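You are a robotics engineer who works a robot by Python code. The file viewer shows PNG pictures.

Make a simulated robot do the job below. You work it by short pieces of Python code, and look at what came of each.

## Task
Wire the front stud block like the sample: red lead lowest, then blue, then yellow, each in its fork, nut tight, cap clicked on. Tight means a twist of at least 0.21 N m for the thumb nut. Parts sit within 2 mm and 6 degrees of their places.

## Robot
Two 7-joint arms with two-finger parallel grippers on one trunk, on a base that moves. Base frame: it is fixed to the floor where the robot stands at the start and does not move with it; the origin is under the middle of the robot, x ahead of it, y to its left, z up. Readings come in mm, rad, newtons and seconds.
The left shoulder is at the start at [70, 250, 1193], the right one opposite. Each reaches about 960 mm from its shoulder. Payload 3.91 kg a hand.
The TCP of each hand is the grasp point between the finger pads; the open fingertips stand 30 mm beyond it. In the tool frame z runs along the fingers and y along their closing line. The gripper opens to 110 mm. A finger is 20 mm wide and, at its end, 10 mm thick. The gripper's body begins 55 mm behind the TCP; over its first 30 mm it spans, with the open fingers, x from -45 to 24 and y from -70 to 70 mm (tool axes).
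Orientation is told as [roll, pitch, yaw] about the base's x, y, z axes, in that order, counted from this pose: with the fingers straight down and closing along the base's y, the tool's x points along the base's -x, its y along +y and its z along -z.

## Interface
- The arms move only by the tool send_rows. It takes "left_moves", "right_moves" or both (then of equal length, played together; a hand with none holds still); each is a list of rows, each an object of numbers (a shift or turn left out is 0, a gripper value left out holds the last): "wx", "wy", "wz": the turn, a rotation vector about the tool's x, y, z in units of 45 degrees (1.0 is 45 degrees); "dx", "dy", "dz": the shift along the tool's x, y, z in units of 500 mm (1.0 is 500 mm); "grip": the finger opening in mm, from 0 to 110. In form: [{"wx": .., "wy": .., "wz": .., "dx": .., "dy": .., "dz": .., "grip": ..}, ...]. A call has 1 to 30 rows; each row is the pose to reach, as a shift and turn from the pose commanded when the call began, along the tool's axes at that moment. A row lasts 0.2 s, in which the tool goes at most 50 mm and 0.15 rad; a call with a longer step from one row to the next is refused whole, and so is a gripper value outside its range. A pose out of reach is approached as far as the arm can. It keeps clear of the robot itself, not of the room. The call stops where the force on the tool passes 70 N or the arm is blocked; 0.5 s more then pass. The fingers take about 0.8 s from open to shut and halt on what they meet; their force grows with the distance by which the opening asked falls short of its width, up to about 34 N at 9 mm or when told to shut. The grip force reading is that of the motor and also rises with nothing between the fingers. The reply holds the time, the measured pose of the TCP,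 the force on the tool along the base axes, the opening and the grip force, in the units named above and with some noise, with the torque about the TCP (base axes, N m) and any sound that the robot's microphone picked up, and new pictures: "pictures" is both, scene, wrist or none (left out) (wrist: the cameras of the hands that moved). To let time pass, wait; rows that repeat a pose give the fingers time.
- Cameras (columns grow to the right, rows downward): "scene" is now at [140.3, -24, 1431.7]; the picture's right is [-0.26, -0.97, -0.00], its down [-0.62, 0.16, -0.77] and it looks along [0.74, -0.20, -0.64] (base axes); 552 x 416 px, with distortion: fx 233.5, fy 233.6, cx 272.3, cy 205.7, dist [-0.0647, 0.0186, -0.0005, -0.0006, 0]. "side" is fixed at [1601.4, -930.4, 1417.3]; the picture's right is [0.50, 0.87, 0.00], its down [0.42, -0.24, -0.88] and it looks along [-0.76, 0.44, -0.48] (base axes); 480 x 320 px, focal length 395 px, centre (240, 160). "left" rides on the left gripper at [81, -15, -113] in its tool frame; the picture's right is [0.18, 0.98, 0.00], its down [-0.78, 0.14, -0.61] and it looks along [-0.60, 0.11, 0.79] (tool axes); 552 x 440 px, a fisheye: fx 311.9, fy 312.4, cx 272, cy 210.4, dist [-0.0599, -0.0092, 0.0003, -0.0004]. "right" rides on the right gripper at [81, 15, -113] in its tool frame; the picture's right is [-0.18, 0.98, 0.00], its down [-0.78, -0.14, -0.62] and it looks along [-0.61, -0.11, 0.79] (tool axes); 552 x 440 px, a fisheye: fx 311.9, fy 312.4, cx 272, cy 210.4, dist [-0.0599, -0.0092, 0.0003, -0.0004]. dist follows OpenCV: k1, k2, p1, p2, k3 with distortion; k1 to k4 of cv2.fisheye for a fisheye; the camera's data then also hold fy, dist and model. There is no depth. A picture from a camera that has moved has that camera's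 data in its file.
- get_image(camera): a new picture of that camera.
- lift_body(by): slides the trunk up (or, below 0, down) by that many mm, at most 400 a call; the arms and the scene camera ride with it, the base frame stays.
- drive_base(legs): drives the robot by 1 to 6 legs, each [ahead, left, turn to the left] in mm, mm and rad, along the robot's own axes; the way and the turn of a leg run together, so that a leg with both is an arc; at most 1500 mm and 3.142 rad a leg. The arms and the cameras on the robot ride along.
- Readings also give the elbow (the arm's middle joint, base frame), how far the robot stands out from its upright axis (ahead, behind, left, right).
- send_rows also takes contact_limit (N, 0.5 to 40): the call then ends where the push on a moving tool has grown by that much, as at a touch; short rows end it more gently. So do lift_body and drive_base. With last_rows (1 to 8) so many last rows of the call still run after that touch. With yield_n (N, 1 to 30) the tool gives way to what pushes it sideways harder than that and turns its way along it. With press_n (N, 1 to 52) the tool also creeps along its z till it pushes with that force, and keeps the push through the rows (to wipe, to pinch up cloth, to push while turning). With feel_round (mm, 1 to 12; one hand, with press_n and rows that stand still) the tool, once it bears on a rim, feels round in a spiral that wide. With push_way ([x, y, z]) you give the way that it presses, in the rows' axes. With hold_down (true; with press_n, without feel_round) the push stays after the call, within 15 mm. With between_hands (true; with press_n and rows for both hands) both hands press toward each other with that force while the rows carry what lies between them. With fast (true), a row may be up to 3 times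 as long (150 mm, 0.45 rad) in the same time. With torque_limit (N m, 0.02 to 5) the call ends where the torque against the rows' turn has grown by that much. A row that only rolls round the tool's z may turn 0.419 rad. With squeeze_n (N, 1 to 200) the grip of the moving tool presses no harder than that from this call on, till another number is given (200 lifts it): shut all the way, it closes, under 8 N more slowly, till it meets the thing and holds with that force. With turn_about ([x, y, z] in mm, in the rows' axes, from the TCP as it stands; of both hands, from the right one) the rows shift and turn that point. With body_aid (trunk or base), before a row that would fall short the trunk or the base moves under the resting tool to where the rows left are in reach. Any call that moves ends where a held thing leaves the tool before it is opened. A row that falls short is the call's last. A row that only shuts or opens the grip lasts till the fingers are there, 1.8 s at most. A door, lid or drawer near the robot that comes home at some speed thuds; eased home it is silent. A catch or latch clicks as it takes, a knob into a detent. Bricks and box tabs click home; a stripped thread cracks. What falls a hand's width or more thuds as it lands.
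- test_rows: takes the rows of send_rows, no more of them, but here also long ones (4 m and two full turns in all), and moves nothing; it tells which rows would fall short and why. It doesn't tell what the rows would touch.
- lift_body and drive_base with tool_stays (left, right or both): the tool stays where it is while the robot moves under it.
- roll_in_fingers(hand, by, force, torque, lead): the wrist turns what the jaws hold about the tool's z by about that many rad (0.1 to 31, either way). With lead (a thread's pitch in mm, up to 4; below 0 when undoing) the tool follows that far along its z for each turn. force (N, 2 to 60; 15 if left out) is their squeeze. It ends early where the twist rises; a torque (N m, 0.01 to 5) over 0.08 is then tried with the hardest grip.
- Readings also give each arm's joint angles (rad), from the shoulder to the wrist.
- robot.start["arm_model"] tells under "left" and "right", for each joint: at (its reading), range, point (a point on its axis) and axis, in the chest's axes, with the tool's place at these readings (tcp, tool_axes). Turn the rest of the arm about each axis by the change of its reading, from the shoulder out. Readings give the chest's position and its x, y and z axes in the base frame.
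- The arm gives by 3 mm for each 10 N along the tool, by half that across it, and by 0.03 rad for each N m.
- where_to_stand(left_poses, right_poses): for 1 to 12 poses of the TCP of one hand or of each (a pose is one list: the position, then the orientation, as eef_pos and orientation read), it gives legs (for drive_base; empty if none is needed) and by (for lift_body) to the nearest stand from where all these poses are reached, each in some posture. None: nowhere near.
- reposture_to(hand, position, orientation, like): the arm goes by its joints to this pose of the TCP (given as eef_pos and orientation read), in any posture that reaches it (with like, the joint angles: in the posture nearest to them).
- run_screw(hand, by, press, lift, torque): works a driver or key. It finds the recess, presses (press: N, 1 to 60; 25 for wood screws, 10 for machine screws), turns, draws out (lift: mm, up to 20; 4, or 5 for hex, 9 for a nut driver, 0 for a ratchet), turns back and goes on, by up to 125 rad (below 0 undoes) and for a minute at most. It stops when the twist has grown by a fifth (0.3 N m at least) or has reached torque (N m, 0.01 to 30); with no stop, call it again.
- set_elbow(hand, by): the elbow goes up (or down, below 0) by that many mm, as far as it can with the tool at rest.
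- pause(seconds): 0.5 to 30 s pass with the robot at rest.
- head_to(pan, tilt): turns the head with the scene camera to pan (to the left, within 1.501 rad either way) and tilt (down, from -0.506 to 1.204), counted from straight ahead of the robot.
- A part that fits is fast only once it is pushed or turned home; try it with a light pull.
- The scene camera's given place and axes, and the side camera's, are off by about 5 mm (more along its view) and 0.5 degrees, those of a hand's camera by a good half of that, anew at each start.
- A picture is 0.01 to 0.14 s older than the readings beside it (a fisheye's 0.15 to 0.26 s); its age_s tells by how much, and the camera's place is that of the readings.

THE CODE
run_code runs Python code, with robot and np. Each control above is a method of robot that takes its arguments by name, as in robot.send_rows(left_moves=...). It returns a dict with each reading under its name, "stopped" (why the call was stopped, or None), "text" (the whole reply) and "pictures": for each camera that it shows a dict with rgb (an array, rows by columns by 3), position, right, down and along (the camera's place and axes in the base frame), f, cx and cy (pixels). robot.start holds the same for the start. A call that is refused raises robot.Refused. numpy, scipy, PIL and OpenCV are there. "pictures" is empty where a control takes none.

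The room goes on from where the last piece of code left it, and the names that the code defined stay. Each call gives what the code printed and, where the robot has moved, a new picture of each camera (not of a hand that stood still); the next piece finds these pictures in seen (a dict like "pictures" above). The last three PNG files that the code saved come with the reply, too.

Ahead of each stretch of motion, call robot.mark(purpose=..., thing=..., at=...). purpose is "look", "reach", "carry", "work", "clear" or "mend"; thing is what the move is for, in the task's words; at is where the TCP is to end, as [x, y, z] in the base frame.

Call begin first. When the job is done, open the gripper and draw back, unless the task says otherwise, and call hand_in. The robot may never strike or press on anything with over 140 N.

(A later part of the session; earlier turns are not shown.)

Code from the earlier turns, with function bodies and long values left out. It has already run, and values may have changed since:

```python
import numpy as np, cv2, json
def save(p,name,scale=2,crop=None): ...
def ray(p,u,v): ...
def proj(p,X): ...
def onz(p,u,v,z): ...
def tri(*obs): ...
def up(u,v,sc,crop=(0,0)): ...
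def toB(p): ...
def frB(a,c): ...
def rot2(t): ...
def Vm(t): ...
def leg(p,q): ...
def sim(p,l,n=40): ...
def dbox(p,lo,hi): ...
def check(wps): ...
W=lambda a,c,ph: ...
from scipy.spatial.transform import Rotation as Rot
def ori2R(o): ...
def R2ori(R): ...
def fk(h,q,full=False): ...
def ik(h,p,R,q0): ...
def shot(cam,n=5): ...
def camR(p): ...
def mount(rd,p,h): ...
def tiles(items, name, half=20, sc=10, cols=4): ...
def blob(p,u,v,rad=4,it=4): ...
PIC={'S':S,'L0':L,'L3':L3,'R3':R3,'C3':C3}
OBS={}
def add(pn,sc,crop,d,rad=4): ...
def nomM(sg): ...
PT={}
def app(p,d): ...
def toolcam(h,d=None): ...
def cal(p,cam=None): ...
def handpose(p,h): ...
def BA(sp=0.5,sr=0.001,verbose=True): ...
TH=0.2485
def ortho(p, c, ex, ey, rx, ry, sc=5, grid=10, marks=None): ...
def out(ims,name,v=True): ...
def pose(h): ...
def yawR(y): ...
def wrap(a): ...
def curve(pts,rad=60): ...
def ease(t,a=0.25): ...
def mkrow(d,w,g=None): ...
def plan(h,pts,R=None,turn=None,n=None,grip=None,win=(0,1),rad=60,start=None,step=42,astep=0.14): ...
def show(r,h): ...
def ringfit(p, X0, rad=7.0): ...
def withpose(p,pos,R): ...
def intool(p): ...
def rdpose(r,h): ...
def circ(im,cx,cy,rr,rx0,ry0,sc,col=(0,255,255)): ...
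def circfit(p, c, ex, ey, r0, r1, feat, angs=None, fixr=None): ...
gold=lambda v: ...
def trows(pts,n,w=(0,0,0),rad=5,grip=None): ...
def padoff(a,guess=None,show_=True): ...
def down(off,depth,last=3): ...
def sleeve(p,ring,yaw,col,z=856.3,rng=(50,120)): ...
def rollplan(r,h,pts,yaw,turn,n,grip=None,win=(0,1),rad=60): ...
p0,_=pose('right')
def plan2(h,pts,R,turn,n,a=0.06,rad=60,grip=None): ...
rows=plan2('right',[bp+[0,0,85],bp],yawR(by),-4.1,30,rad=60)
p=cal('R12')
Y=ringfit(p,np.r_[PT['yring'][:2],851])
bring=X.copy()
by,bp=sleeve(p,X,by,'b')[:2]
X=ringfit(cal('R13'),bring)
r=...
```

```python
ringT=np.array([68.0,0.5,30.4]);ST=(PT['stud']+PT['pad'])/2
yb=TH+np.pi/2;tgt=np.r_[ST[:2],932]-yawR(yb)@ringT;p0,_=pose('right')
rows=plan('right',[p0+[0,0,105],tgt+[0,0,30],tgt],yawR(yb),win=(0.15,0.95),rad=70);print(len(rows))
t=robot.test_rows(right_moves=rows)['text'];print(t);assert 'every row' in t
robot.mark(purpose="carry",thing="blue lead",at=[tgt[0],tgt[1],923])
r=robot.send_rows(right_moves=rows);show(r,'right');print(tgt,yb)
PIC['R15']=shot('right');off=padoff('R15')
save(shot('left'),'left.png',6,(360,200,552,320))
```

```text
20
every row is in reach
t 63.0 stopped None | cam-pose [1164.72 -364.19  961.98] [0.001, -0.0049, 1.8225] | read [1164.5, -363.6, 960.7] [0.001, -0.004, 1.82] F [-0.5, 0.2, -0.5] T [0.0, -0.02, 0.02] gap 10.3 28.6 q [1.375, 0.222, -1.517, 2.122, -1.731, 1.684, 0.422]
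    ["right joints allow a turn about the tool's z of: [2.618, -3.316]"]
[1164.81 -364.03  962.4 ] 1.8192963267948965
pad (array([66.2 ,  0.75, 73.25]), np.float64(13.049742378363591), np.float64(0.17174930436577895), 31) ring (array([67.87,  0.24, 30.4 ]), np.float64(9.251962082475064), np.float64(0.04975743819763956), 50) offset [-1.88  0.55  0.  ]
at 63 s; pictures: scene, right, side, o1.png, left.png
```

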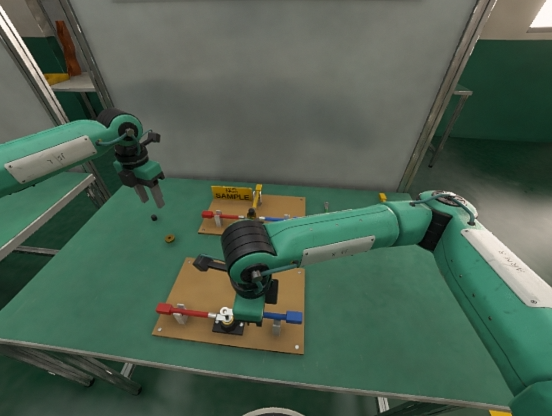

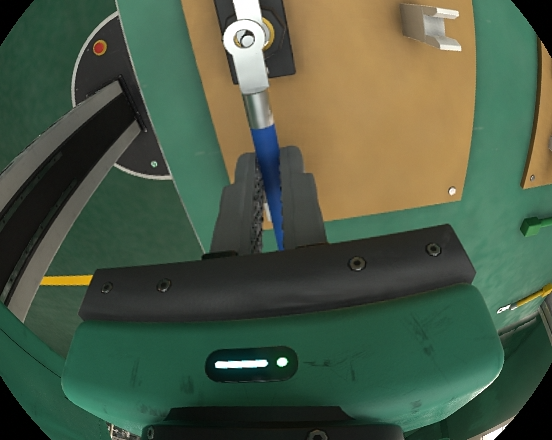

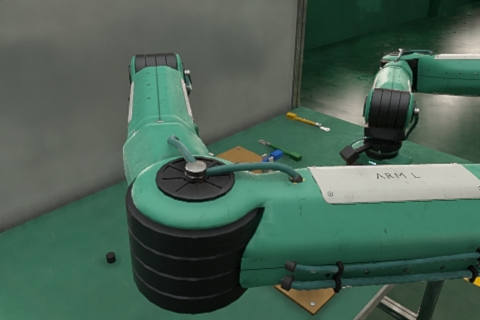

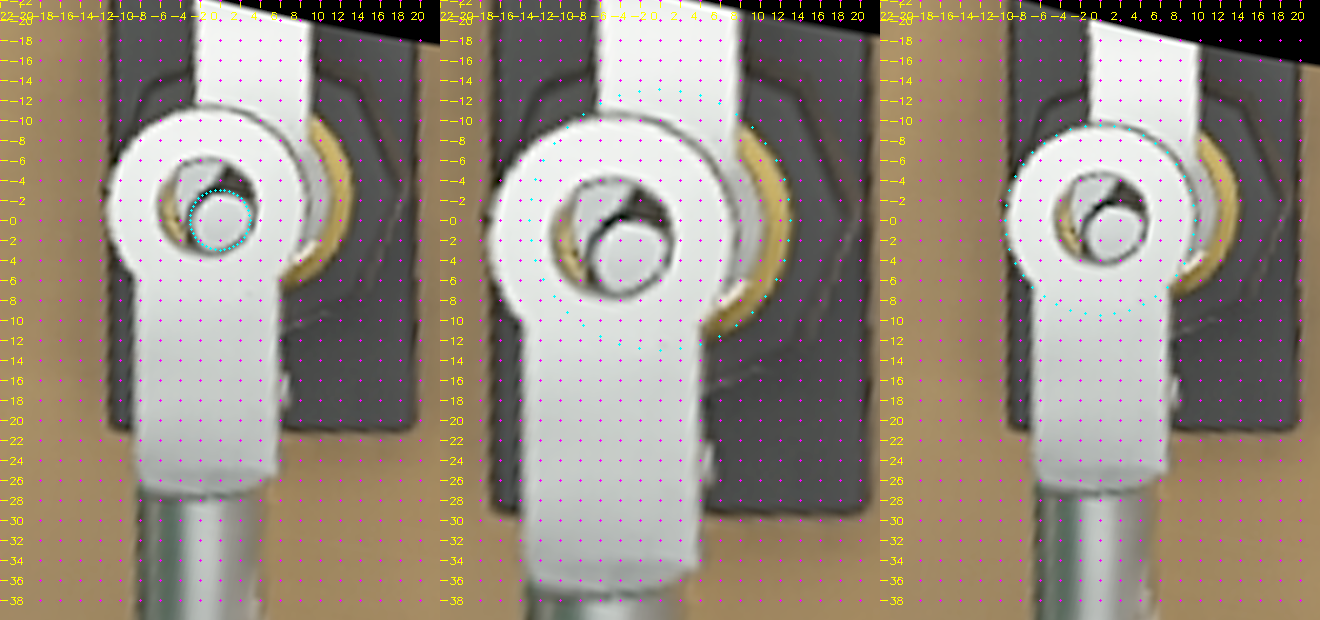

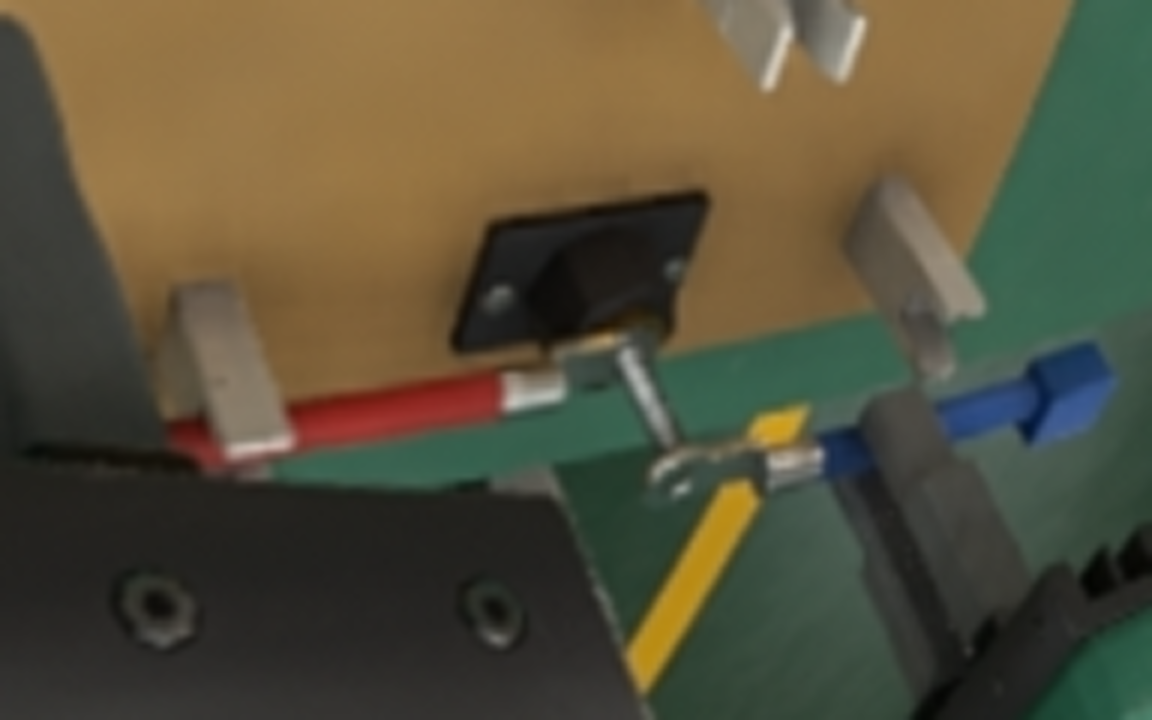

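```python
r=robot.send_rows(right_moves=down([-1.9,0.5],39.3),contact_limit=3);show(r,'right')
PIC['R16']=shot('right');off=padoff('R16',ringT[:2])
save(shot('left'),'left.png',6,(360,200,552,320));save(shot('scene'),'scene.png',6,(130,250,330,370))
for a in('L0','R6','R8','C3'):
    try: print(a,sleeve(cal(a),PT['yring'],-2.89,'y',rng=(48,120)))
    except Exception as e: print(a,e)
```

```text
t 66.0 stopped stopped in row 12 (right hand): the force on the tool changed by as much as was asked; the commanded pose now lies on the row's line, as far along as the tool got | cam-pose [1162.44 -362.26  924.93] [0.0019, -0.0044, 1.8212] | read [1164.0, -362.0, 924.3] [0.001, -0.002, 1.82] F [0.1, 0.5, 0.7] T [-0.09, 0.02, -0.02] gap 10.3 29.1 q [1.326, 0.234, -1.574, 2.11, -1.81, 1.644, 0.405]
    ["right joints allow a turn about the tool's z of: [2.618, -3.316]", "stopped in row 12 (right hand): the force on the tool changed by as much as was asked; the commanded pose now lies on the row's line, as far along as the tool got"]
pad (array([67.83,  0.33, 36.21]), np.float64(13.049364152822188), np.float64(0.5876626590019391), 42) ring (array([67.85,  0.33, 30.4 ]), np.float64(9.17503149659938), np.float64(0.04906883486829727), 50) offset [-0.05  0.01  0.  ]
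L0 (np.float64(-2.8428047051124063), array([630.51, -73.5 , 856.3 ]), np.float64(1.0), np.float64(14.2))
R6 (np.float64(-2.841490904130757), array([630.82, -74.7 , 856.3 ]), np.float64(0.4222222222222222), np.float64(0.0))
R8 (np.float64(-2.8292953645974395), array([630.84, -74.79, 856.3 ]), np.float64(0.18333333333333332), np.float64(0.0))
C3 (np.float64(-2.8599665214280536), array([631.19, -76.12, 856.3 ]), np.float64(0.8944444444444445), np.float64(16.4))
at 66 s; pictures: scene, right, side, o1.png, left.png, scene.png
```

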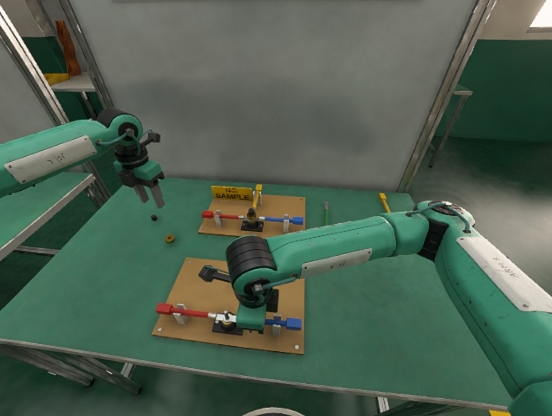

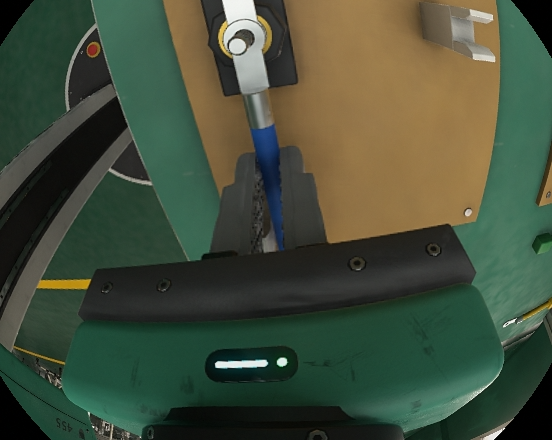

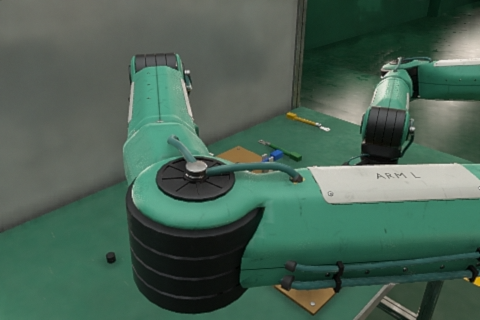

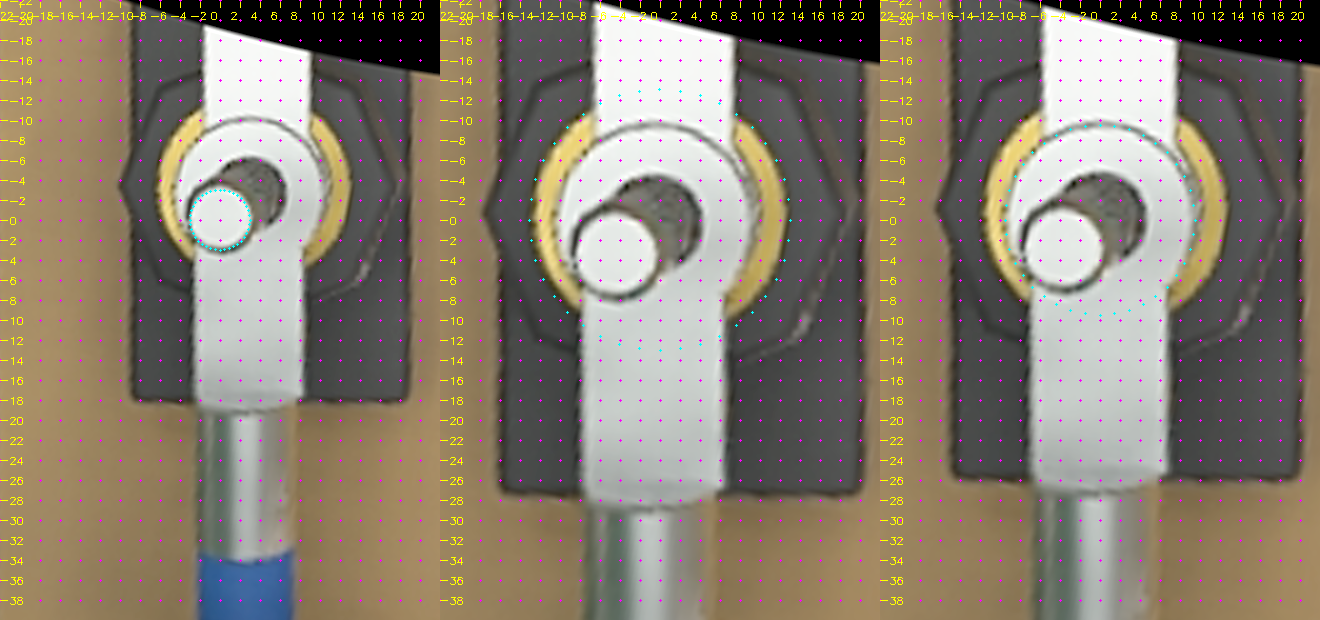

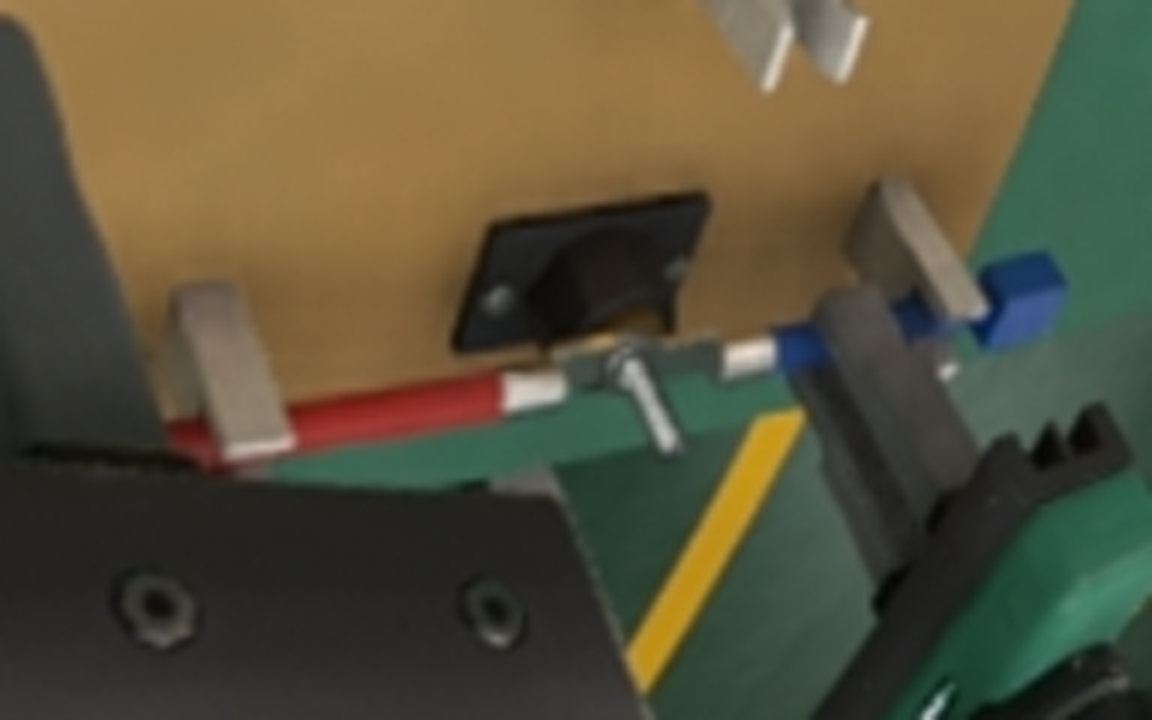

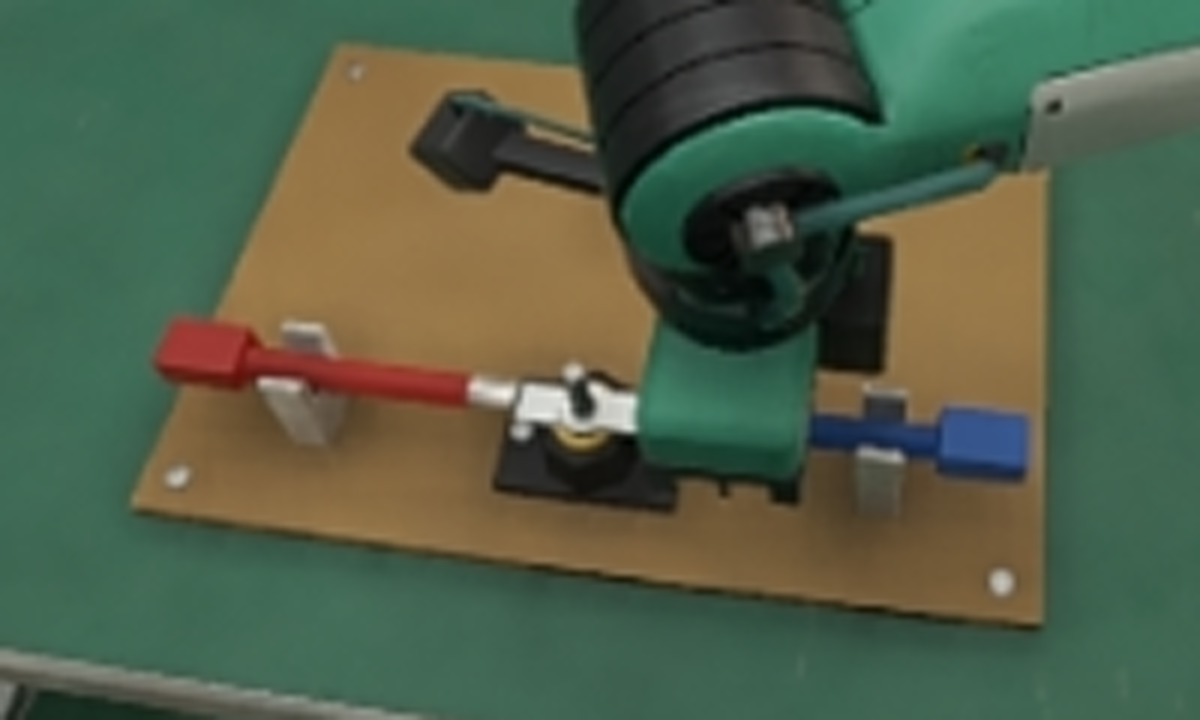

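```python
yy=-2.843;yp=np.array([630.8,-74.3,905]);p0,_=pose('right')
rows=plan('right',[p0+[0,0,80],yp+[0,0,85],yp],yawR(yy),win=(0.17,0.9),rad=45);print(len(rows))
t=robot.test_rows(right_moves=rows)['text'];print(t);assert 'every row' in t
robot.mark(purpose="clear",thing="blue lead",at=p0.tolist())
r=robot.send_rows(right_moves=[{'grip':34}]);PIC['R17']=shot('right',2)
robot.mark(purpose="reach",thing="yellow lead",at=[yp[0],yp[1],881.5])
r=robot.send_rows(right_moves=rows);show(r,'right');print(yp)
PIC['R18']=shot('right');p=cal('R18')
save(shot('scene'),'scene.png',6,(130,250,330,370));save(PIC['R17'],'right.png',3,(150,0,450,270))
X=ringfit(p,np.r_[PT['yring'][:2],851]);print(X,PT['yring']);print(sleeve(p,X,yy,'y'))
out([ortho(p,np.r_[X[:2],856.3],np.array([np.cos(yy),np.sin(yy),0]),np.array([np.sin(yy),-np.cos(yy),0]),(-20,180),(-22,22),7)],'o1.png')
```

```text
24
every row is in reach
t 72.4 stopped None | cam-pose [633.94 -73.46 904.86] [0.0062, -0.0006, -2.8493] | read [634.5, -73.1, 903.0] [0.005, -0.003, -2.848] F [0.1, 0.1, 1.5] T [0.03, 0.01, 0.01] gap 34.2 0.1 q [1.375, 0.658, -1.428, 0.878, -1.702, 1.484, -2.862]
    ["right joints allow a turn about the tool's z of: [5.934, 0.0]"]
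[630.8 -74.3 905. ]
[695.33 -55.42 851.  ] [695.92 -54.8  851.  ]
(np.float64(-2.845595583872727), array([630.42, -75.68, 856.3 ]), np.float64(1.0), np.float64(12.4))
at 72 s; pictures: scene, right, side, scene.png, right.png, o1.png
```

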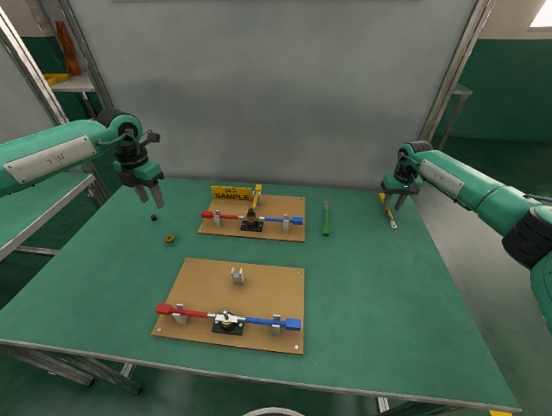

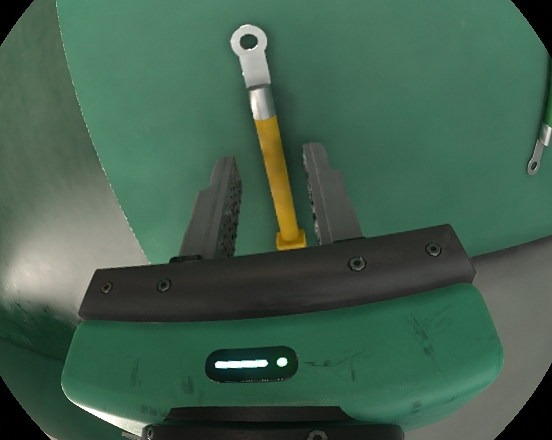

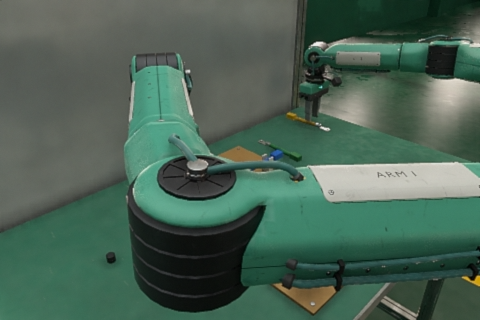

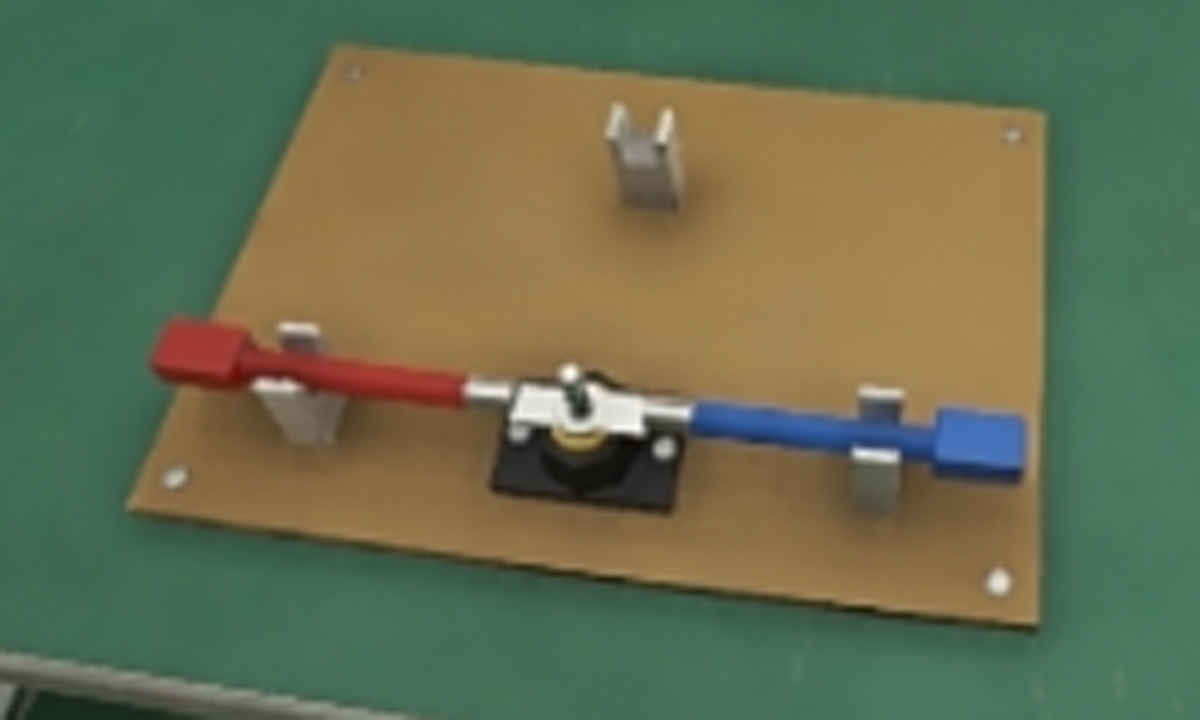

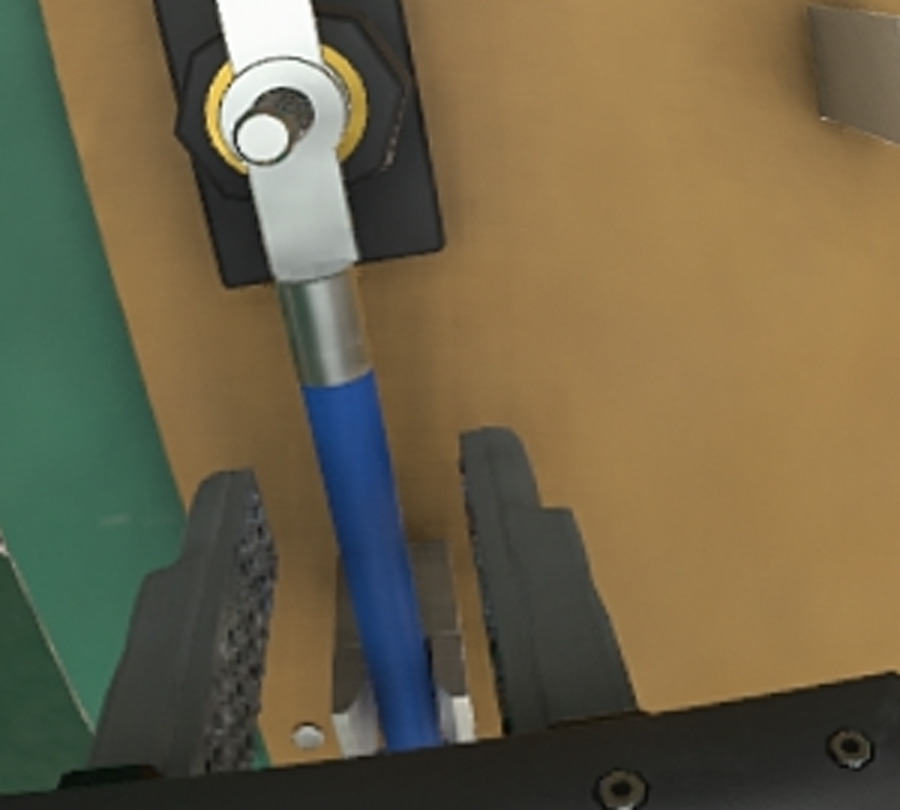

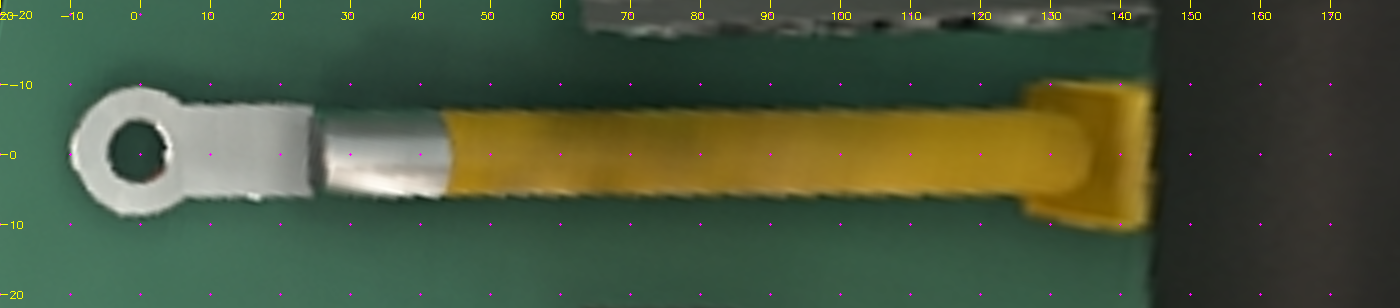

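```python
yring=X.copy();yy,yp=sleeve(p,X,yy,'y')[:2];yp[2]=882.3
robot.mark(purpose="reach",thing="yellow lead",at=yp.tolist())
r=robot.send_rows(right_moves=plan('right',[yp],yawR(yy),n=4),contact_limit=5);show(r,'right');print(yp)
PIC['R19']=shot('right');X=ringfit(cal('R19'),yring);print(X,yring)
if r['stopped'] is None and X is not None and np.linalg.norm(X-yring)<3:
    r=robot.send_rows(right_moves=[{'grip':0}],squeeze_n=30);show(r,'right')
PIC['R20']=shot('right');save(PIC['R20'],'right.png',3,(150,0,450,270))
print(ringfit(intool(PIC['R20']),[68,0,30.]))
```

```text
t 73.7 stopped None | cam-pose [629.   -75.95 880.45] [-0.0039, 0.0013, -2.8402] | read [630.7, -74.8, 880.7] [-0.001, 0.0, -2.838] F [0.7, -0.1, 0.6] T [0.0, -0.02, 0.01] gap 34.2 0.1 q [1.349, 0.632, -1.435, 0.833, -1.709, 1.45, -2.889]
    ["right joints allow a turn about the tool's z of: [5.934, 0.0]"]
[630.42 -75.68 882.3 ]
[693.75 -55.8  851.  ] [695.33 -55.42 851.  ]
t 74.7 stopped None | cam-pose [630.1  -75.76 882.31] [-0.0037, 0.003, -2.8395] | read [630.3, -74.1, 882.8] [-0.001, 0.002, -2.838] F [1.0, -0.1, 0.3] T [0.0, 0.02, 0.01] gap 10.5 29.0 q [1.351, 0.628, -1.435, 0.824, -1.709, 1.454, -2.894]
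    ['left_mean force: [-0.03, -0.03, -0.11]', 'right_mean force: [0.02, 0.14, 0.11]', "right joints allow a turn about the tool's z of: [5.934, 0.0]"]
[68.23  0.36 30.  ]
at 75 s; pictures: scene, right, side, right.png
```

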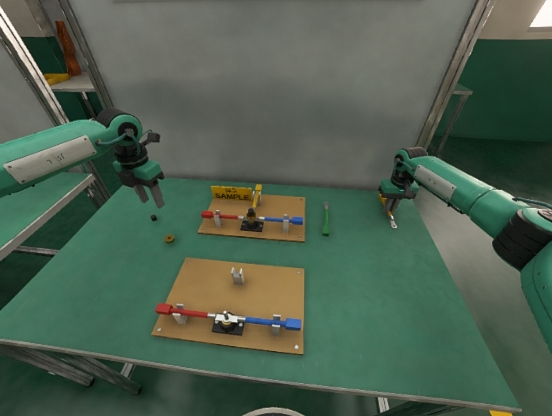

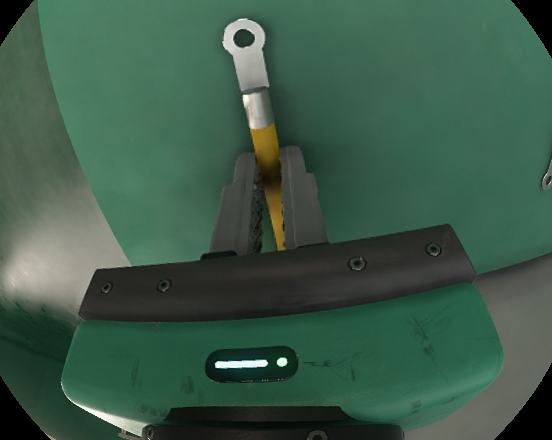

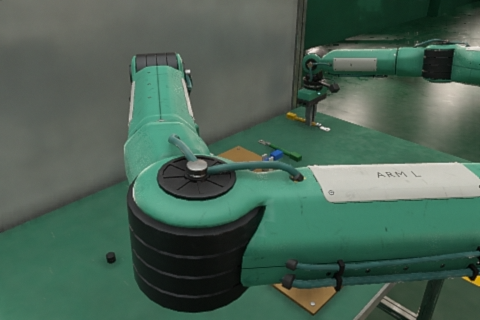

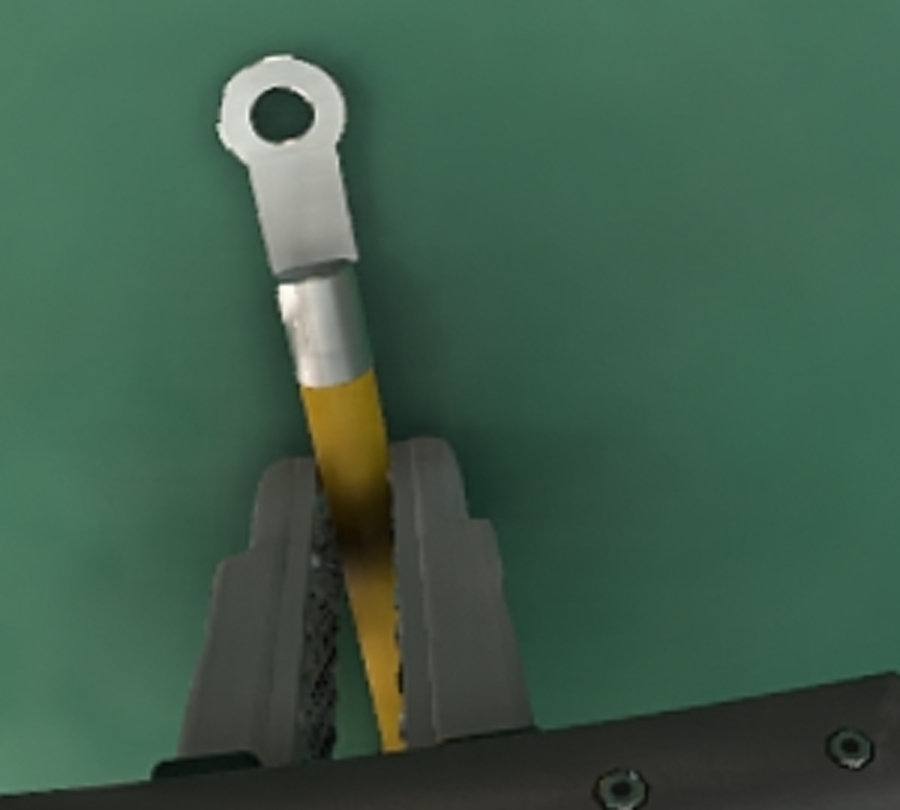

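```python
ringT=np.array([68.2,0.2,30.3])
yt=TH-np.pi;tgt=np.r_[ST[:2],932]-yawR(yt)@ringT;p0,_=pose('right')
rows=plan('right',[p0+[15,0,110],tgt+[0,0,32],tgt],yawR(yt),win=(0.15,0.9),rad=70);print(len(rows))
t=robot.test_rows(right_moves=rows)['text'];print(t);assert 'every row' in t
robot.mark(purpose="carry",thing="yellow lead",at=[tgt[0],tgt[1],926])
r=robot.send_rows(right_moves=rows);show(r,'right');print(tgt,yt)
PIC['R21']=shot('right');off=padoff('R21')
save(shot('left'),'left.png',6,(360,170,552,320))
```

```text
23
every row is in reach
t 80.3 stopped None | cam-pose [1114.41 -447.77  959.72] [0.0045, 0.0039, -2.8954] | read [1115.1, -447.0, 958.8] [0.002, 0.005, -2.896] F [-0.4, 0.8, 0.2] T [0.01, -0.01, -0.02] gap 10.4 28.2 q [1.41, 0.106, -1.52, 1.81, -1.721, 1.635, -1.335]
    ["right joints allow a turn about the tool's z of: [4.363, -1.571]"]
[1114.89 -446.64  962.3 ] -2.893092653589793
pad (array([67.05, -3.12, 71.58]), np.float64(13.049992856694493), np.float64(0.049382404743911756), 21) ring (array([68.03,  0.14, 30.3 ]), np.float64(9.247894668339292), np.float64(0.05513301886207422), 40) offset [-0.81 -3.08  0.  ]
at 80 s; pictures: scene, right, side, o1.png, left.png
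```

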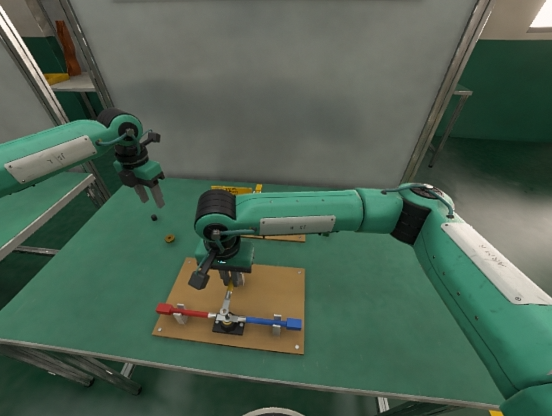

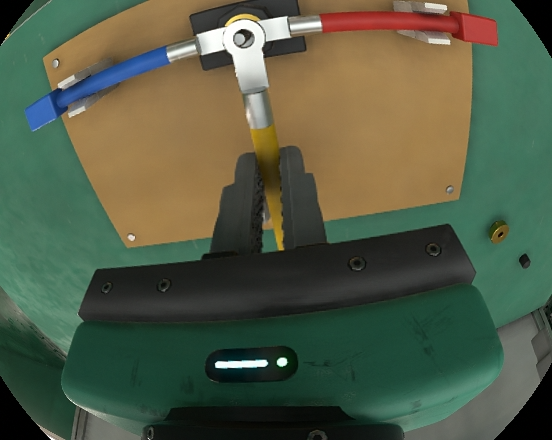

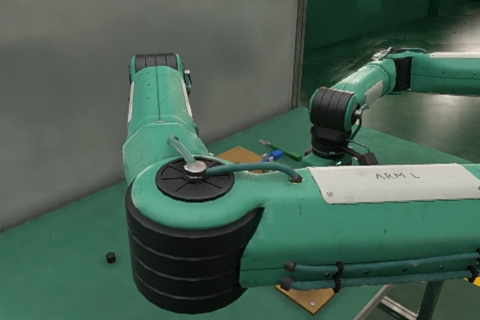

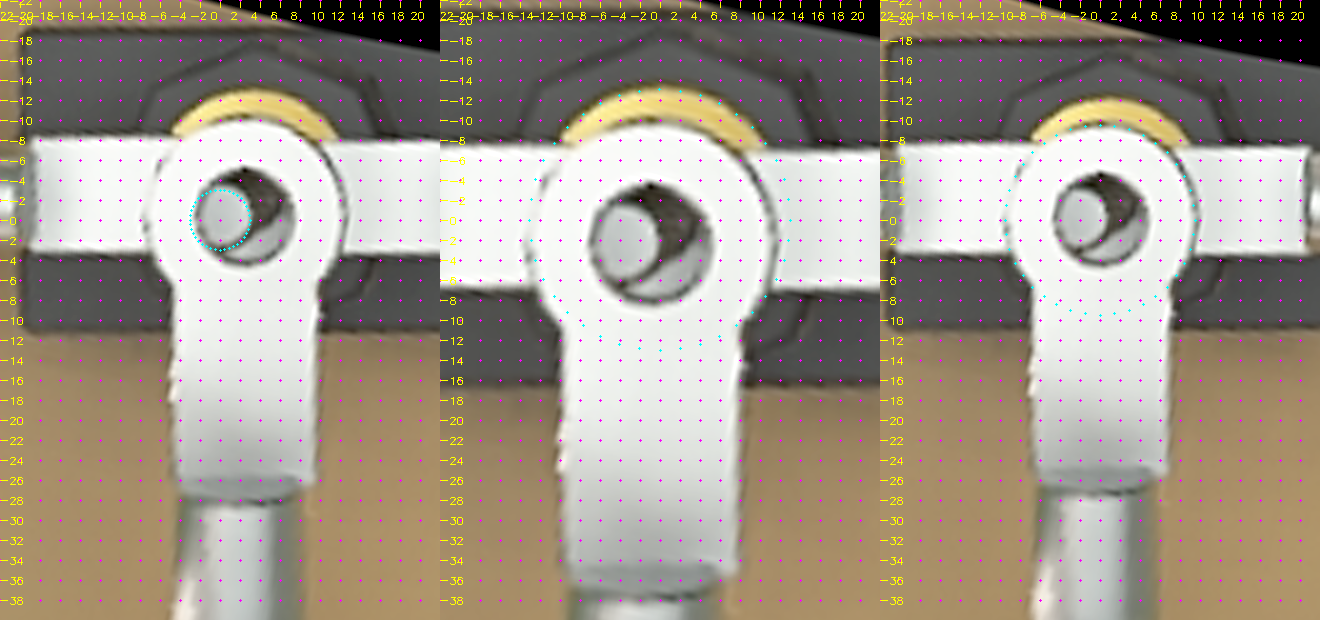

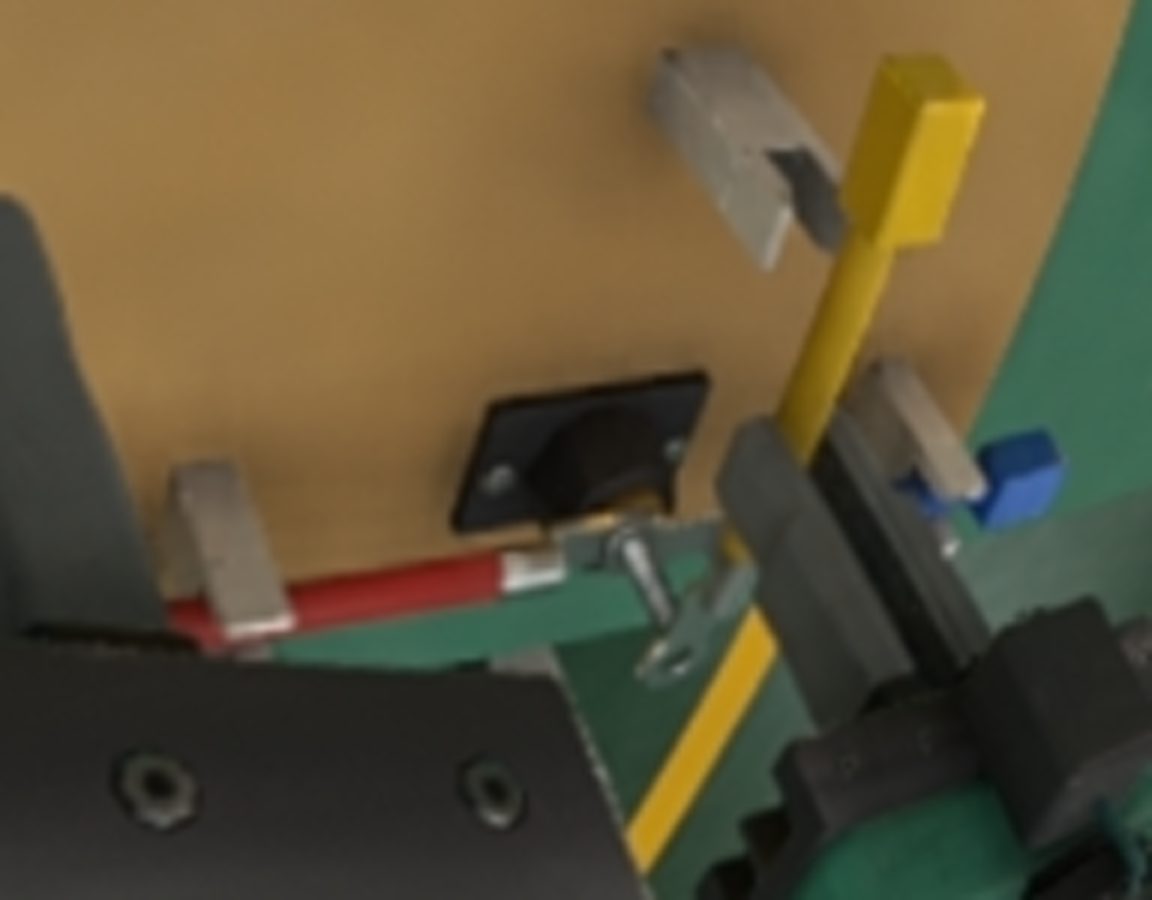

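```python
r=robot.send_rows(right_moves=[mkrow([-0.7,-3.1,0.6],[0,0,0])]+down([-0.7,-3.2],34.2),contact_limit=3);show(r,'right')
PIC['R22']=shot('right');off=padoff('R22',ringT[:2])
PIC['L22']=shot('left');save(PIC['L22'],'left.png',6,(360,170,552,320));save(shot('scene'),'scene.png',6,(130,230,330,370))
```

```text
t 81.9 stopped stopped in row 5 (right hand): the force on the tool changed by as much as was asked; the commanded pose now lies on the row's line, as far along as the tool got | cam-pose [1113.89 -443.11  957.23] [0.0036, 0.004, -2.8974] | read [1113.4, -444.5, 956.2] [0.002, 0.005, -2.897] F [0.1, -1.7, -0.3] T [0.0, -0.05, -0.05] gap 10.4 28.5 q [1.407, 0.115, -1.525, 1.817, -1.726, 1.63, -1.333]
    ["right joints allow a turn about the tool's z of: [4.363, -1.571]", "stopped in row 5 (right hand): the force on the tool changed by as much as was asked; the commanded pose now lies on the row's line, as far along as the tool got"]
pad (array([67.57,  0.29, 69.1 ]), np.float64(13.049916053011655), np.float64(0.10252276178453013), 25) ring (array([68.04,  0.14, 30.3 ]), np.float64(9.289205384626603), np.float64(0.06399868470572656), 40) offset [-0.31  0.29  0.  ]
at 82 s; pictures: scene, right, side, o1.png, left.png, scene.png
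```

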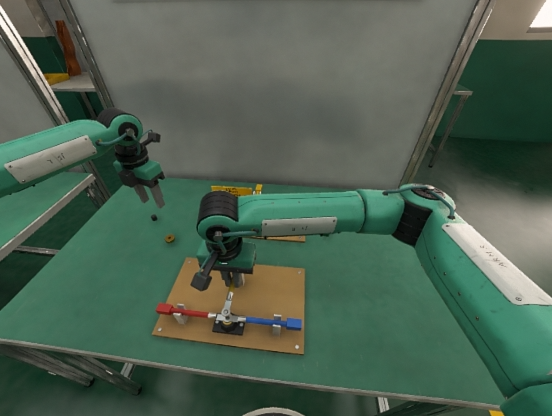

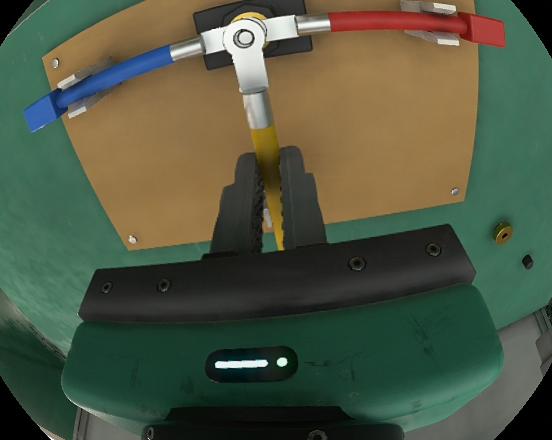

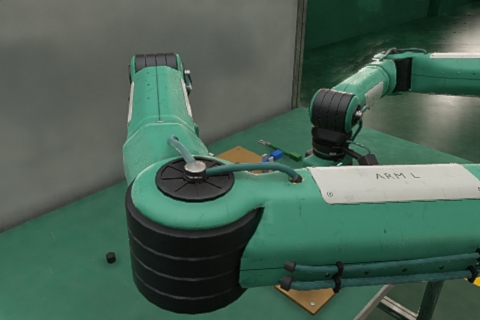

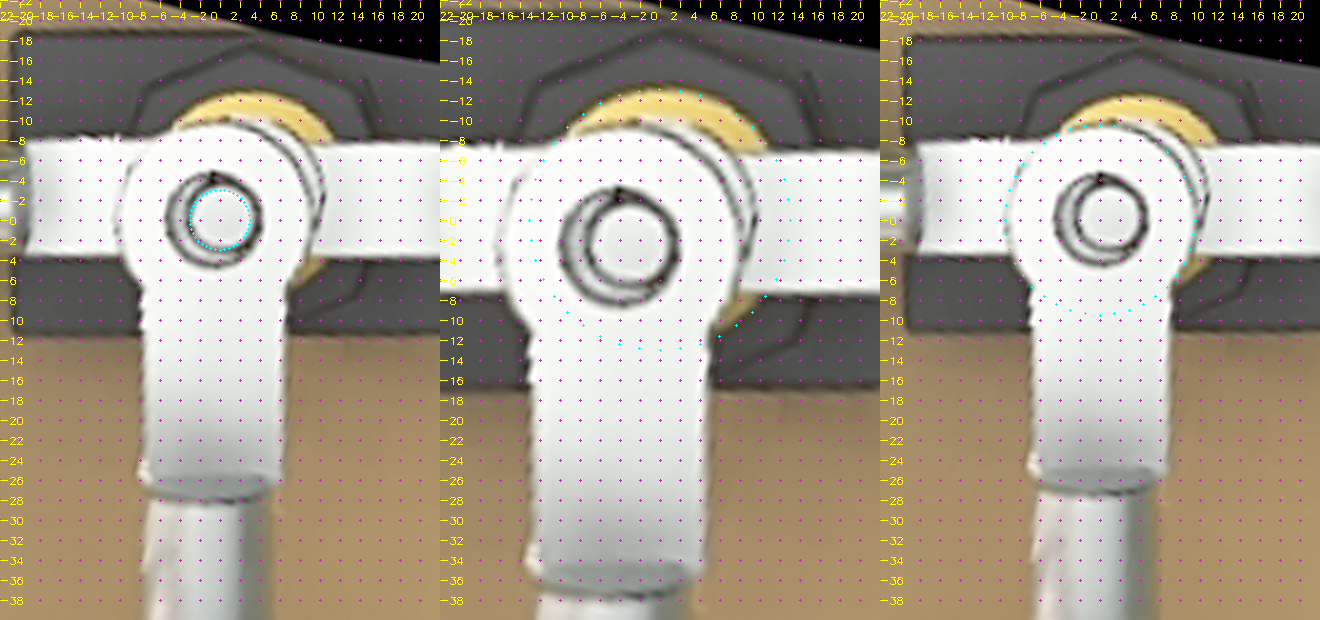

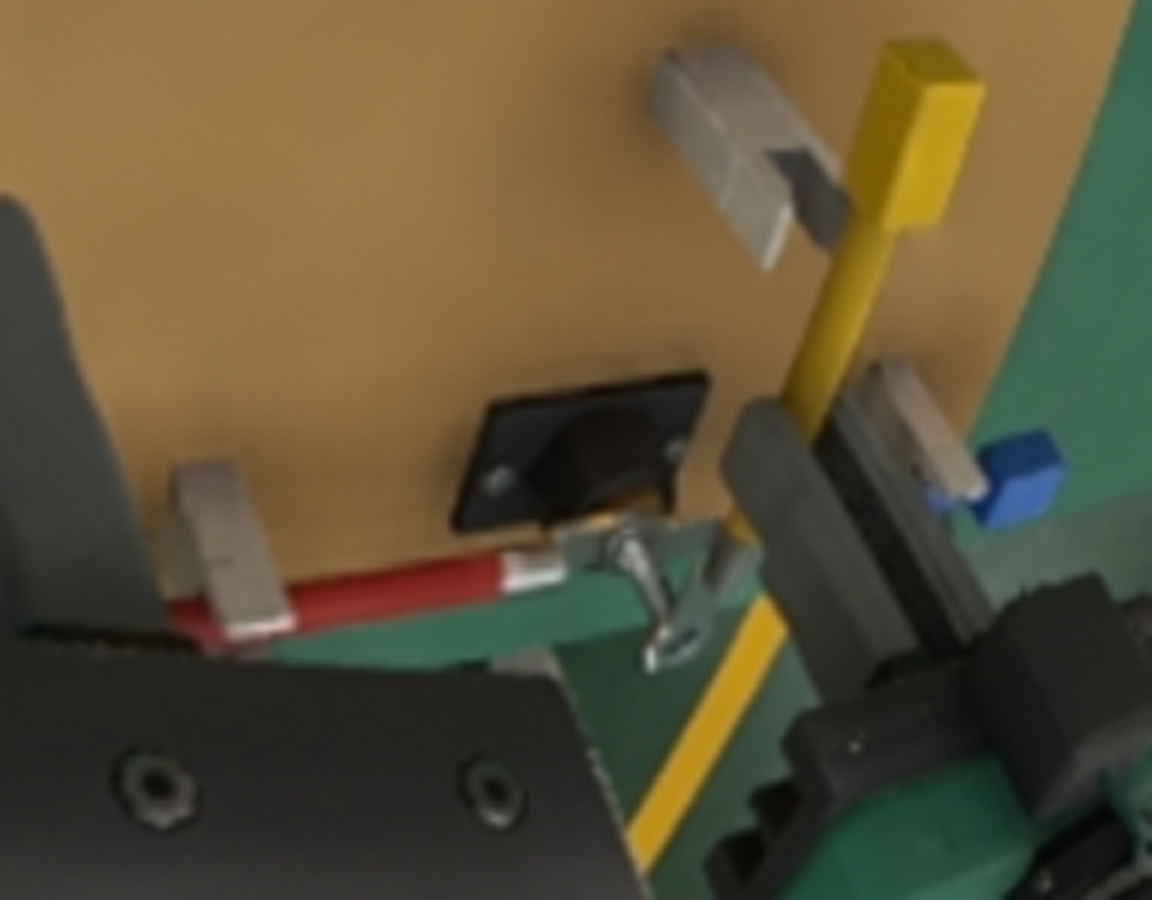

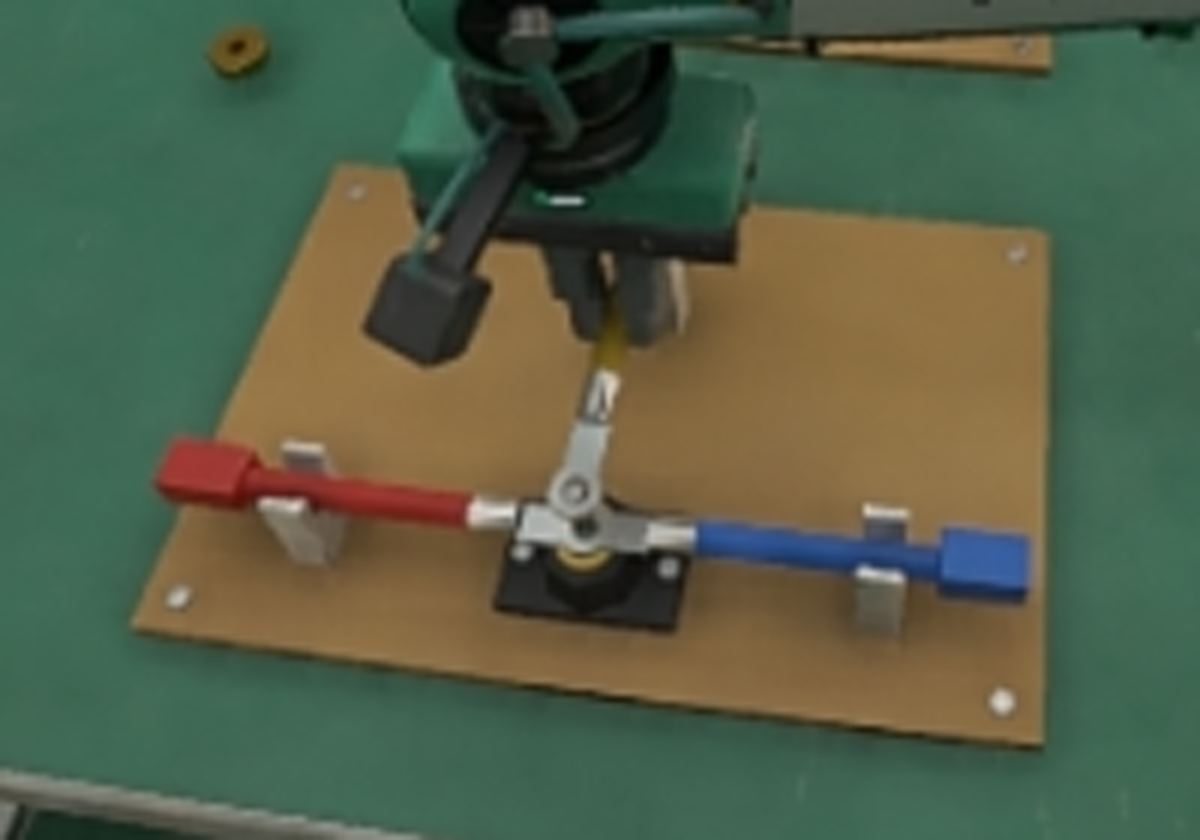

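```python
r=robot.send_rows(right_moves=[mkrow([-0.25,0.55,0.0],[0,0,0])]+down([-0.25,0.55],31.2),contact_limit=4);show(r,'right')
PIC['R23']=shot('right');off=padoff('R23',ringT[:2])
PIC['L22']=shot('left');save(PIC['L22'],'left.png',6,(360,170,552,320))
```

```text
t 85.0 stopped stopped in row 13 (right hand): the force on the tool changed by as much as was asked; the commanded pose now lies on the row's line, as far along as the tool got | cam-pose [1112.67 -445.22  929.17] [0.0036, 0.0009, -2.8946] | read [1112.5, -444.3, 928.0] [0.002, 0.003, -2.897] F [0.2, -1.1, 0.7] T [0.0, 0.02, 0.0] gap 10.4 28.6 q [1.374, 0.115, -1.564, 1.803, -1.77, 1.597, -1.344]
    ["right joints allow a turn about the tool's z of: [4.538, -1.571]", "stopped in row 13 (right hand): the force on the tool changed by as much as was asked; the commanded pose now lies on the row's line, as far along as the tool got"]
pad (array([67.94,  0.47, 40.84]), np.float64(13.049884211622151), np.float64(0.09909009837327609), 26) ring (array([68.39,  0.27, 30.3 ]), np.float64(9.109463360897767), np.float64(0.09625219353746672), 40) offset [-0.44  0.23  0.  ]
at 85 s; pictures: scene, right, side, o1.png, left.png
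```

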